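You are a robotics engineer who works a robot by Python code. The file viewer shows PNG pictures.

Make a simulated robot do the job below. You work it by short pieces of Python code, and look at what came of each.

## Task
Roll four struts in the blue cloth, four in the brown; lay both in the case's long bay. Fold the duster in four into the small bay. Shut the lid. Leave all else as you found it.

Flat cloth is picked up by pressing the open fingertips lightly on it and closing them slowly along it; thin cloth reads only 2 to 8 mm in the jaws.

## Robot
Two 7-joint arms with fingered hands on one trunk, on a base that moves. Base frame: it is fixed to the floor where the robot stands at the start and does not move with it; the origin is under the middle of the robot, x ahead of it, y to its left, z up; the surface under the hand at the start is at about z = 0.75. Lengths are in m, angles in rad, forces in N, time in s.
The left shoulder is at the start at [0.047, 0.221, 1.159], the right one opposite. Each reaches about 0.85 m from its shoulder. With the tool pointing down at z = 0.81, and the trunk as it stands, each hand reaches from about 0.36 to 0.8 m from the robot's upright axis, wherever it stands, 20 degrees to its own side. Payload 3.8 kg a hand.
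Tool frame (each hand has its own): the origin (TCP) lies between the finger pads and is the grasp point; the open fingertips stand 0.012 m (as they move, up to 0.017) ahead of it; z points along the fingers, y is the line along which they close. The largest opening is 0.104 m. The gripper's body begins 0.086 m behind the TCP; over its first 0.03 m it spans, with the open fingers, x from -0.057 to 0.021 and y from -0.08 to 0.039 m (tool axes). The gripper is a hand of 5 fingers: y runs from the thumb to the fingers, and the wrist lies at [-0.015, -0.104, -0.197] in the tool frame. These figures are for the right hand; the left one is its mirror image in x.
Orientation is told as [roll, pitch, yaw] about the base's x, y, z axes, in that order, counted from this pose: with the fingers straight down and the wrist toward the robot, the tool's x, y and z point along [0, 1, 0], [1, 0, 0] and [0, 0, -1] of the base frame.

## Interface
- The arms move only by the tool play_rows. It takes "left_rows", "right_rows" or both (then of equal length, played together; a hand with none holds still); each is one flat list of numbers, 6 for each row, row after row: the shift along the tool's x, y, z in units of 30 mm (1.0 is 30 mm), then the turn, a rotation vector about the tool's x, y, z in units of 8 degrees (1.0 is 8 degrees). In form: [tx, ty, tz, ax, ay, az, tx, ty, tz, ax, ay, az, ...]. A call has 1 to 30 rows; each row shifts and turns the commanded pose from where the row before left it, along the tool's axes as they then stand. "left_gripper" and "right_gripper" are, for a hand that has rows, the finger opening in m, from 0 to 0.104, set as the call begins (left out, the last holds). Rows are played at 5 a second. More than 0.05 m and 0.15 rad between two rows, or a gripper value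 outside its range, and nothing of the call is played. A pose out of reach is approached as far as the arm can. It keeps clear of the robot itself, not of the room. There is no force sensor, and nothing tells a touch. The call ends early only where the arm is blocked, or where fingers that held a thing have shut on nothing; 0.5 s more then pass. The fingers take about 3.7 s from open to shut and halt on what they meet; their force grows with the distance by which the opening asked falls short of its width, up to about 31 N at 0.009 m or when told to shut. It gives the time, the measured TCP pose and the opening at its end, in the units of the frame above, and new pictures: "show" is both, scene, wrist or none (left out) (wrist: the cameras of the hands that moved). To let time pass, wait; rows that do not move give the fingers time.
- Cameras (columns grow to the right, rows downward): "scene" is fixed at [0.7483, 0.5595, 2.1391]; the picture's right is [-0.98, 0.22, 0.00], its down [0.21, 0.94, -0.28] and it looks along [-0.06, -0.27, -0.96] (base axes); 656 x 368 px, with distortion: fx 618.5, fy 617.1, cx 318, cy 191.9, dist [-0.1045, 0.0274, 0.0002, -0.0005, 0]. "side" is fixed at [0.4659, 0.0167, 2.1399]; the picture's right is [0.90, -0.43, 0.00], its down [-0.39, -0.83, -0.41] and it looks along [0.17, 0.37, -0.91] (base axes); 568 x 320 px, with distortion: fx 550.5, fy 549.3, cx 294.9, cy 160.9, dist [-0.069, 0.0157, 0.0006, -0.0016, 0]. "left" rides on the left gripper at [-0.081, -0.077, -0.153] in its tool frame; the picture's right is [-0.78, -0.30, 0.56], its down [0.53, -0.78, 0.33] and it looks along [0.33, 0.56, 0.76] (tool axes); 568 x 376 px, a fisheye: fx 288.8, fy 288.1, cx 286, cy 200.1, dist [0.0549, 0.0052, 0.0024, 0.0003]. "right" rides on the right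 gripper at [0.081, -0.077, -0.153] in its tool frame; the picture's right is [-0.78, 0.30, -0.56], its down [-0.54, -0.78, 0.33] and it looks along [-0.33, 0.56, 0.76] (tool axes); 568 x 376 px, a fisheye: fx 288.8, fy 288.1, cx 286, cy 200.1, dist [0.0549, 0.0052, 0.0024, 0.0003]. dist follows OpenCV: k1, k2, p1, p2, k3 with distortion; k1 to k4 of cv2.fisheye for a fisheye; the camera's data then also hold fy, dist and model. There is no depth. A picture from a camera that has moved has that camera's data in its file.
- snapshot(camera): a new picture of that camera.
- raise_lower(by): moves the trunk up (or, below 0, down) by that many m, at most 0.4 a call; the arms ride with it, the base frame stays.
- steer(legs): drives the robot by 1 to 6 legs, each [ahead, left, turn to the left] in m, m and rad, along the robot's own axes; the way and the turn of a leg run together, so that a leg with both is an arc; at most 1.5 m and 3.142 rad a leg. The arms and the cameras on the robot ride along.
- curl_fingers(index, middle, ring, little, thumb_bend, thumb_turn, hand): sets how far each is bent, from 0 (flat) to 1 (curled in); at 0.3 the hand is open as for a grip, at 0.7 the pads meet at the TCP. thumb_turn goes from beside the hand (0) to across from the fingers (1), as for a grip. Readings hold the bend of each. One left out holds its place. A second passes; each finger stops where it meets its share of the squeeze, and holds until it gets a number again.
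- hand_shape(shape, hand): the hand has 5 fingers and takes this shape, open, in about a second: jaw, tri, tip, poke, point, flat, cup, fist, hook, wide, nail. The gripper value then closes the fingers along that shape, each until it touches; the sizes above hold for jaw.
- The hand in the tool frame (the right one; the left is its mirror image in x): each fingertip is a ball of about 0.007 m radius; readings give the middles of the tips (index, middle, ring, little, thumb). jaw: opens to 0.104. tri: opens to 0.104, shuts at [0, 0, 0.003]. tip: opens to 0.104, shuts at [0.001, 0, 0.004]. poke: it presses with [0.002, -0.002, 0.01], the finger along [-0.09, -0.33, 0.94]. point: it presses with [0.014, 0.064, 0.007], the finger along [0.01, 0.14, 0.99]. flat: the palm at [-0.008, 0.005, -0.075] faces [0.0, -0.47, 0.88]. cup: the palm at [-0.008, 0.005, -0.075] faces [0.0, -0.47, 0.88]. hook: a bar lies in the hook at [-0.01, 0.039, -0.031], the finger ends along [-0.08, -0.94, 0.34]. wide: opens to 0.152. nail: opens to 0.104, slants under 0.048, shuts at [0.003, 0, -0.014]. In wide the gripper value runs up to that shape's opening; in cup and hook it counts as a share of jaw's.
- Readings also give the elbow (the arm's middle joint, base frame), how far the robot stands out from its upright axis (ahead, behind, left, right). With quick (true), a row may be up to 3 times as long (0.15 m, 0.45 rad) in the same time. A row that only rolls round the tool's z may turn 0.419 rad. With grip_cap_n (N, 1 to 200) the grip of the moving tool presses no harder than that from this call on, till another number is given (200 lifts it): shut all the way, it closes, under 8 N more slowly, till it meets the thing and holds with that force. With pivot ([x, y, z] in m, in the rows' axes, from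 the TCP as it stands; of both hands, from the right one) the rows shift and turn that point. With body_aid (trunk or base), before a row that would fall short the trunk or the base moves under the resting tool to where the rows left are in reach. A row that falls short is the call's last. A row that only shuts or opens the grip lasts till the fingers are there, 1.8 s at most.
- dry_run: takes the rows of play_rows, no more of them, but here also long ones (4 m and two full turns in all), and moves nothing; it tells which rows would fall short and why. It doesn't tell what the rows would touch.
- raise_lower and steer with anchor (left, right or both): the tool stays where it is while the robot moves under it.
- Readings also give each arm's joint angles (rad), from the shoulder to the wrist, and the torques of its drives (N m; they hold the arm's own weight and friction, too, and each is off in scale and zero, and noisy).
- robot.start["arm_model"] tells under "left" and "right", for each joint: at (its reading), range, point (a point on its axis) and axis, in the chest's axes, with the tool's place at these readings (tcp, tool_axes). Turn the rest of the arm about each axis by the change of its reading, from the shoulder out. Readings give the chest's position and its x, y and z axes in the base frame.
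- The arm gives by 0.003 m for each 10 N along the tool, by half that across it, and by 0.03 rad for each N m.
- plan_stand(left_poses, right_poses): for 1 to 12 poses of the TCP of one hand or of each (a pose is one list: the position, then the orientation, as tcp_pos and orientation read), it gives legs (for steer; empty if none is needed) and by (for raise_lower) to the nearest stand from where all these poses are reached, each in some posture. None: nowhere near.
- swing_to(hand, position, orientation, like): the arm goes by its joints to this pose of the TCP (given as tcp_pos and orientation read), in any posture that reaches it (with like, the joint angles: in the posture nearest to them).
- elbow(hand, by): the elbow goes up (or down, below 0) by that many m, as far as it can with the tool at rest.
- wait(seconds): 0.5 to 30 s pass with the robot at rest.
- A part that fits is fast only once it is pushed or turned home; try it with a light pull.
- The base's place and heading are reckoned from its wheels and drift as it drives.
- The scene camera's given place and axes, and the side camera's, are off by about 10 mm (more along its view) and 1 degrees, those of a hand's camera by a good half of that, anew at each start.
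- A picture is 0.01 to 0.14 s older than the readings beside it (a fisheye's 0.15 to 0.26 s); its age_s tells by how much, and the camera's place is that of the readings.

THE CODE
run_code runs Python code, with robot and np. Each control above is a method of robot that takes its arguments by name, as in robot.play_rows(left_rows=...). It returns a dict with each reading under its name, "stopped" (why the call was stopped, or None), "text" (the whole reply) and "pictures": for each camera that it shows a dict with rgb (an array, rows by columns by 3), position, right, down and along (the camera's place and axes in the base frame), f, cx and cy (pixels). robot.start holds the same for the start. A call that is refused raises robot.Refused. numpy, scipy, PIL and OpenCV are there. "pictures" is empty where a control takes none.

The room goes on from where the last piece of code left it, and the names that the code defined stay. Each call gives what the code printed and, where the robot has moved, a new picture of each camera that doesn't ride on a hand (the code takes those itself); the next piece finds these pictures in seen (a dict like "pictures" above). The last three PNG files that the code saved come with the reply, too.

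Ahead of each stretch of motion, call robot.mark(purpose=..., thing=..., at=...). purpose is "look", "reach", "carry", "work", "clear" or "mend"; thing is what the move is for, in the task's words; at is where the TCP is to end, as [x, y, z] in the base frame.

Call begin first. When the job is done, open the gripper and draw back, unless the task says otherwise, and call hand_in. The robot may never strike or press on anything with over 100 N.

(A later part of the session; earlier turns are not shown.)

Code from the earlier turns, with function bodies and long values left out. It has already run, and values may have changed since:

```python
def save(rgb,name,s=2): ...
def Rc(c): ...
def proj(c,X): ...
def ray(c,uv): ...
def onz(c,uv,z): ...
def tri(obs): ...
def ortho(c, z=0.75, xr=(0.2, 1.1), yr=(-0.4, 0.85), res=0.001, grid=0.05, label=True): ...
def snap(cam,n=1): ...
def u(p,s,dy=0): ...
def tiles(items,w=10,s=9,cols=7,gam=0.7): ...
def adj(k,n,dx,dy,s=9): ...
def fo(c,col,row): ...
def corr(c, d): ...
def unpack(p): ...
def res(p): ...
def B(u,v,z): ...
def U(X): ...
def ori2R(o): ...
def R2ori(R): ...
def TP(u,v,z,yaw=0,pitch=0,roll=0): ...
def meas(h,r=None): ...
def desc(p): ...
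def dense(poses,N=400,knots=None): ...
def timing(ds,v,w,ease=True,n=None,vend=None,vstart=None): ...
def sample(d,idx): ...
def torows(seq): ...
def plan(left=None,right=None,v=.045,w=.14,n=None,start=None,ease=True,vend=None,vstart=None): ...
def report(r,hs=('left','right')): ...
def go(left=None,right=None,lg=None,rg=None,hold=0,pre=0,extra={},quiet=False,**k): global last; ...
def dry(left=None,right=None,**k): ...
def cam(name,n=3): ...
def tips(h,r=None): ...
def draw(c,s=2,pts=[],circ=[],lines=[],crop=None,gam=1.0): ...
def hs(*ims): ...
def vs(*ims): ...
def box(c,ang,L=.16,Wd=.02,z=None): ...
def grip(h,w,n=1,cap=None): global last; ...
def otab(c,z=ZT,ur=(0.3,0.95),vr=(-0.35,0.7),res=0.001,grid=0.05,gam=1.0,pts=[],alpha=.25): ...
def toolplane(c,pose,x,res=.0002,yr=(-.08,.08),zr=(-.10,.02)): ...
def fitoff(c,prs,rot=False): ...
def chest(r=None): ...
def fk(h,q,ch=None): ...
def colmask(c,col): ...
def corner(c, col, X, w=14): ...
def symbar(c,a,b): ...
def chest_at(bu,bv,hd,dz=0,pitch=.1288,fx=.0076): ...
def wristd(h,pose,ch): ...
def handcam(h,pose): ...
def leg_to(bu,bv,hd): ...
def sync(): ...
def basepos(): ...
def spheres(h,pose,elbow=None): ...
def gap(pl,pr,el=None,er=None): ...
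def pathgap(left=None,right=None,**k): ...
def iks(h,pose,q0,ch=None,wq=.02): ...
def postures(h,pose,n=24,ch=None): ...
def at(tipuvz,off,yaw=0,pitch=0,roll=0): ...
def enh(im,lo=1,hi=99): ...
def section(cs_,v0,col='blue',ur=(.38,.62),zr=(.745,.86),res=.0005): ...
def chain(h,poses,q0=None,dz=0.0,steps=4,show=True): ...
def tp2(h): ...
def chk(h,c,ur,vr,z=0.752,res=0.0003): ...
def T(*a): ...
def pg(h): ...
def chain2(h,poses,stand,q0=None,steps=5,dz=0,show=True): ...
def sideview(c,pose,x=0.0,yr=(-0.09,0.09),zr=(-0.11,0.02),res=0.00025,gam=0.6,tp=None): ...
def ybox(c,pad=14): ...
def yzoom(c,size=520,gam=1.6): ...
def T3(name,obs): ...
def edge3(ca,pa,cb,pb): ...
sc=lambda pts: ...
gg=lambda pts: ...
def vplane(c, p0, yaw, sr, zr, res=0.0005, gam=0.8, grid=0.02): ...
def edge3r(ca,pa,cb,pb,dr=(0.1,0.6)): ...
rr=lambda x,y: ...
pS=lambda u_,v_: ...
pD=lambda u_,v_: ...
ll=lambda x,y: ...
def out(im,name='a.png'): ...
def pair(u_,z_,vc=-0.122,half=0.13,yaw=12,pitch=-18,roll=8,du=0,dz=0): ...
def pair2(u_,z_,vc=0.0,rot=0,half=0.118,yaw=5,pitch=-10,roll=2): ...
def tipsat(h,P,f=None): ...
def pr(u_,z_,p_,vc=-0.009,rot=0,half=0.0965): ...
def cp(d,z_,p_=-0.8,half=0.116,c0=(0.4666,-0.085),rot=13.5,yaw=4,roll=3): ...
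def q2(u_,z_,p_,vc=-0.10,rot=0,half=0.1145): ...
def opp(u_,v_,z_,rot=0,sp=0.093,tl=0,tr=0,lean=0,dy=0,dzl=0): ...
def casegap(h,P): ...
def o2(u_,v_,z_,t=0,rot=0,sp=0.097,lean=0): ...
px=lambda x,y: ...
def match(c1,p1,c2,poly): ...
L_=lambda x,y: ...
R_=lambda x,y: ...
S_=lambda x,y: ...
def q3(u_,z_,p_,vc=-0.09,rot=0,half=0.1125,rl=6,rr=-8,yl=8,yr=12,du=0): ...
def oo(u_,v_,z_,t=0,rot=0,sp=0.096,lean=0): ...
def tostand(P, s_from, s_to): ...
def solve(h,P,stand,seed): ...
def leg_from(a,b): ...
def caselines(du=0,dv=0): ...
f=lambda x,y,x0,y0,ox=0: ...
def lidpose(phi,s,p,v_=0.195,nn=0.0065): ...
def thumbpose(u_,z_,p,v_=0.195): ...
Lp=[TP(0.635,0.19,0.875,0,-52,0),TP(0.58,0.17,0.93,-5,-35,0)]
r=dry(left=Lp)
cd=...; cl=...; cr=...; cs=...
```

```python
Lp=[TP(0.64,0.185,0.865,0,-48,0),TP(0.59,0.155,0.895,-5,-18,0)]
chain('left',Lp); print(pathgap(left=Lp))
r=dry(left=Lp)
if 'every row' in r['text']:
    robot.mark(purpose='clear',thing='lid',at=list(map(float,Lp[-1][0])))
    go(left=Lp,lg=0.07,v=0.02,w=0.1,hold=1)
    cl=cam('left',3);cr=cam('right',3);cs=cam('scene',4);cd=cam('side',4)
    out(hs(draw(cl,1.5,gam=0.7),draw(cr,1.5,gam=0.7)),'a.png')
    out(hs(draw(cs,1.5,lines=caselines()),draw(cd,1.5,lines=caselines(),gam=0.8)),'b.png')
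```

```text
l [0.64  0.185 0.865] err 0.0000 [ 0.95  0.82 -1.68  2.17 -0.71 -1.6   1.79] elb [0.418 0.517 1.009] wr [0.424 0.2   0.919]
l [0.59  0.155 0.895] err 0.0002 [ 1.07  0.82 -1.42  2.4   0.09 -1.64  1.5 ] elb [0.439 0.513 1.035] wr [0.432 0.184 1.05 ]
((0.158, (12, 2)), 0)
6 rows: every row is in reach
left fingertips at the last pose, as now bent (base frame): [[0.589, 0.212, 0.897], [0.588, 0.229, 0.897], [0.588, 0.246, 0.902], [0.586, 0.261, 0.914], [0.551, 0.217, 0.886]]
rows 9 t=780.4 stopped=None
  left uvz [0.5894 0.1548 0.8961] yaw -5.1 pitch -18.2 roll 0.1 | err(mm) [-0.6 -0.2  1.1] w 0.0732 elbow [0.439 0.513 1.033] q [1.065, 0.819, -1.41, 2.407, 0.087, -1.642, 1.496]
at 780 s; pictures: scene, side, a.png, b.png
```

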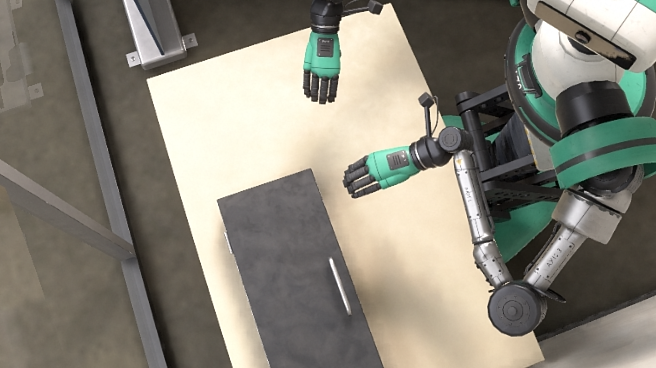

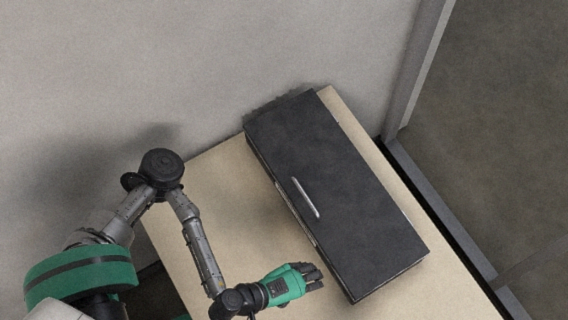

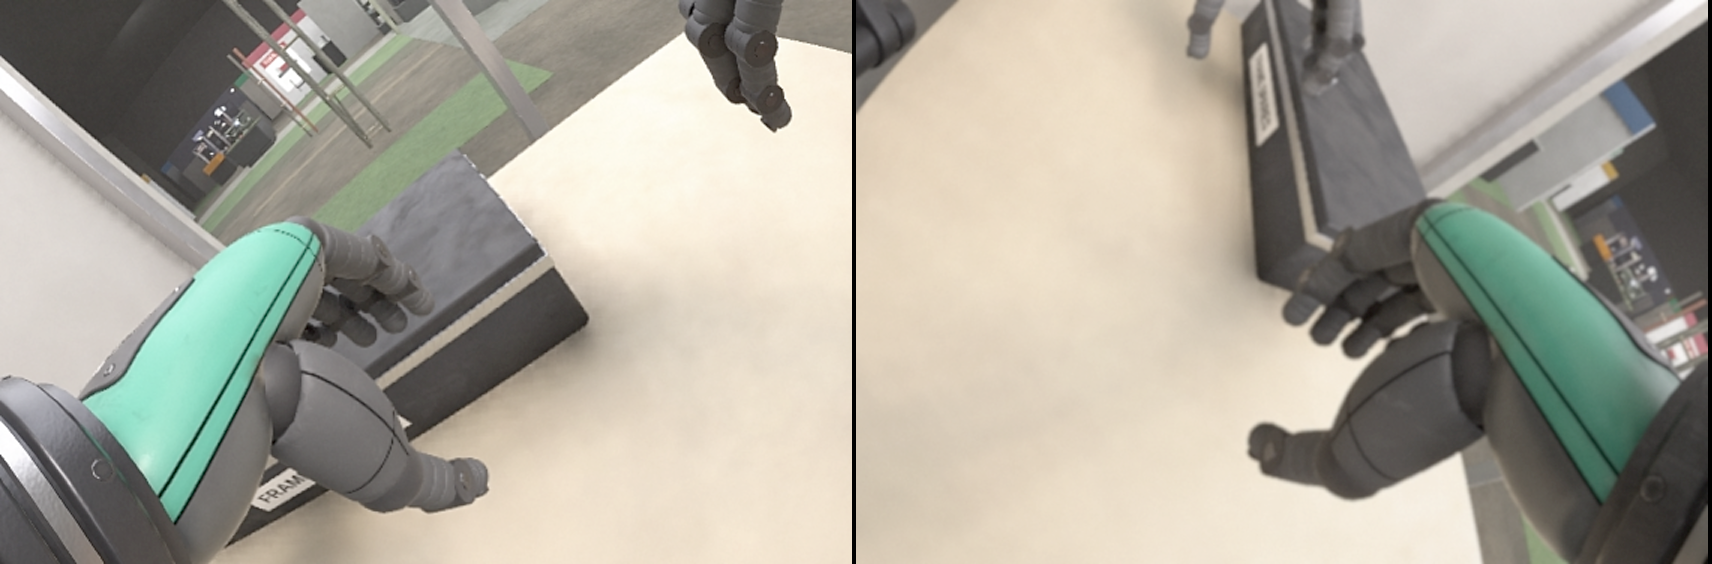

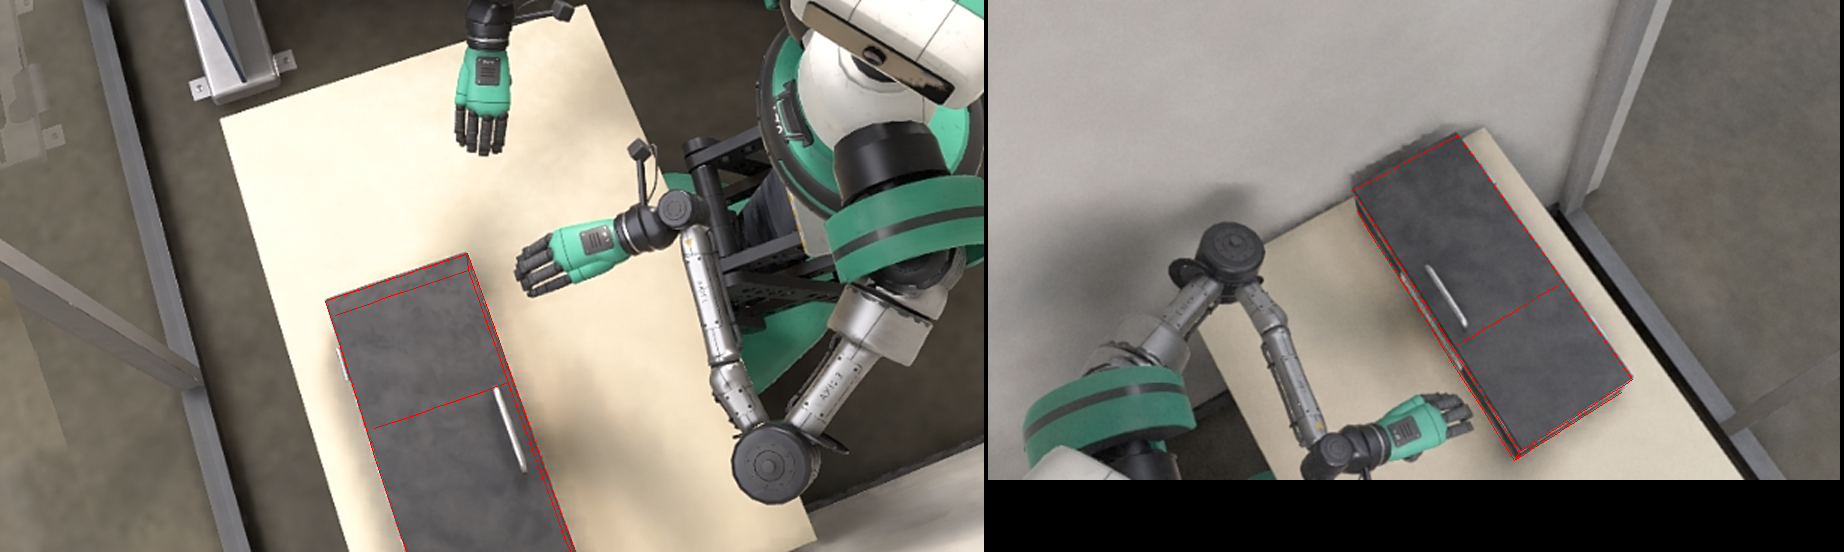

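Request:
hand_in()

```text
Handed in.
```

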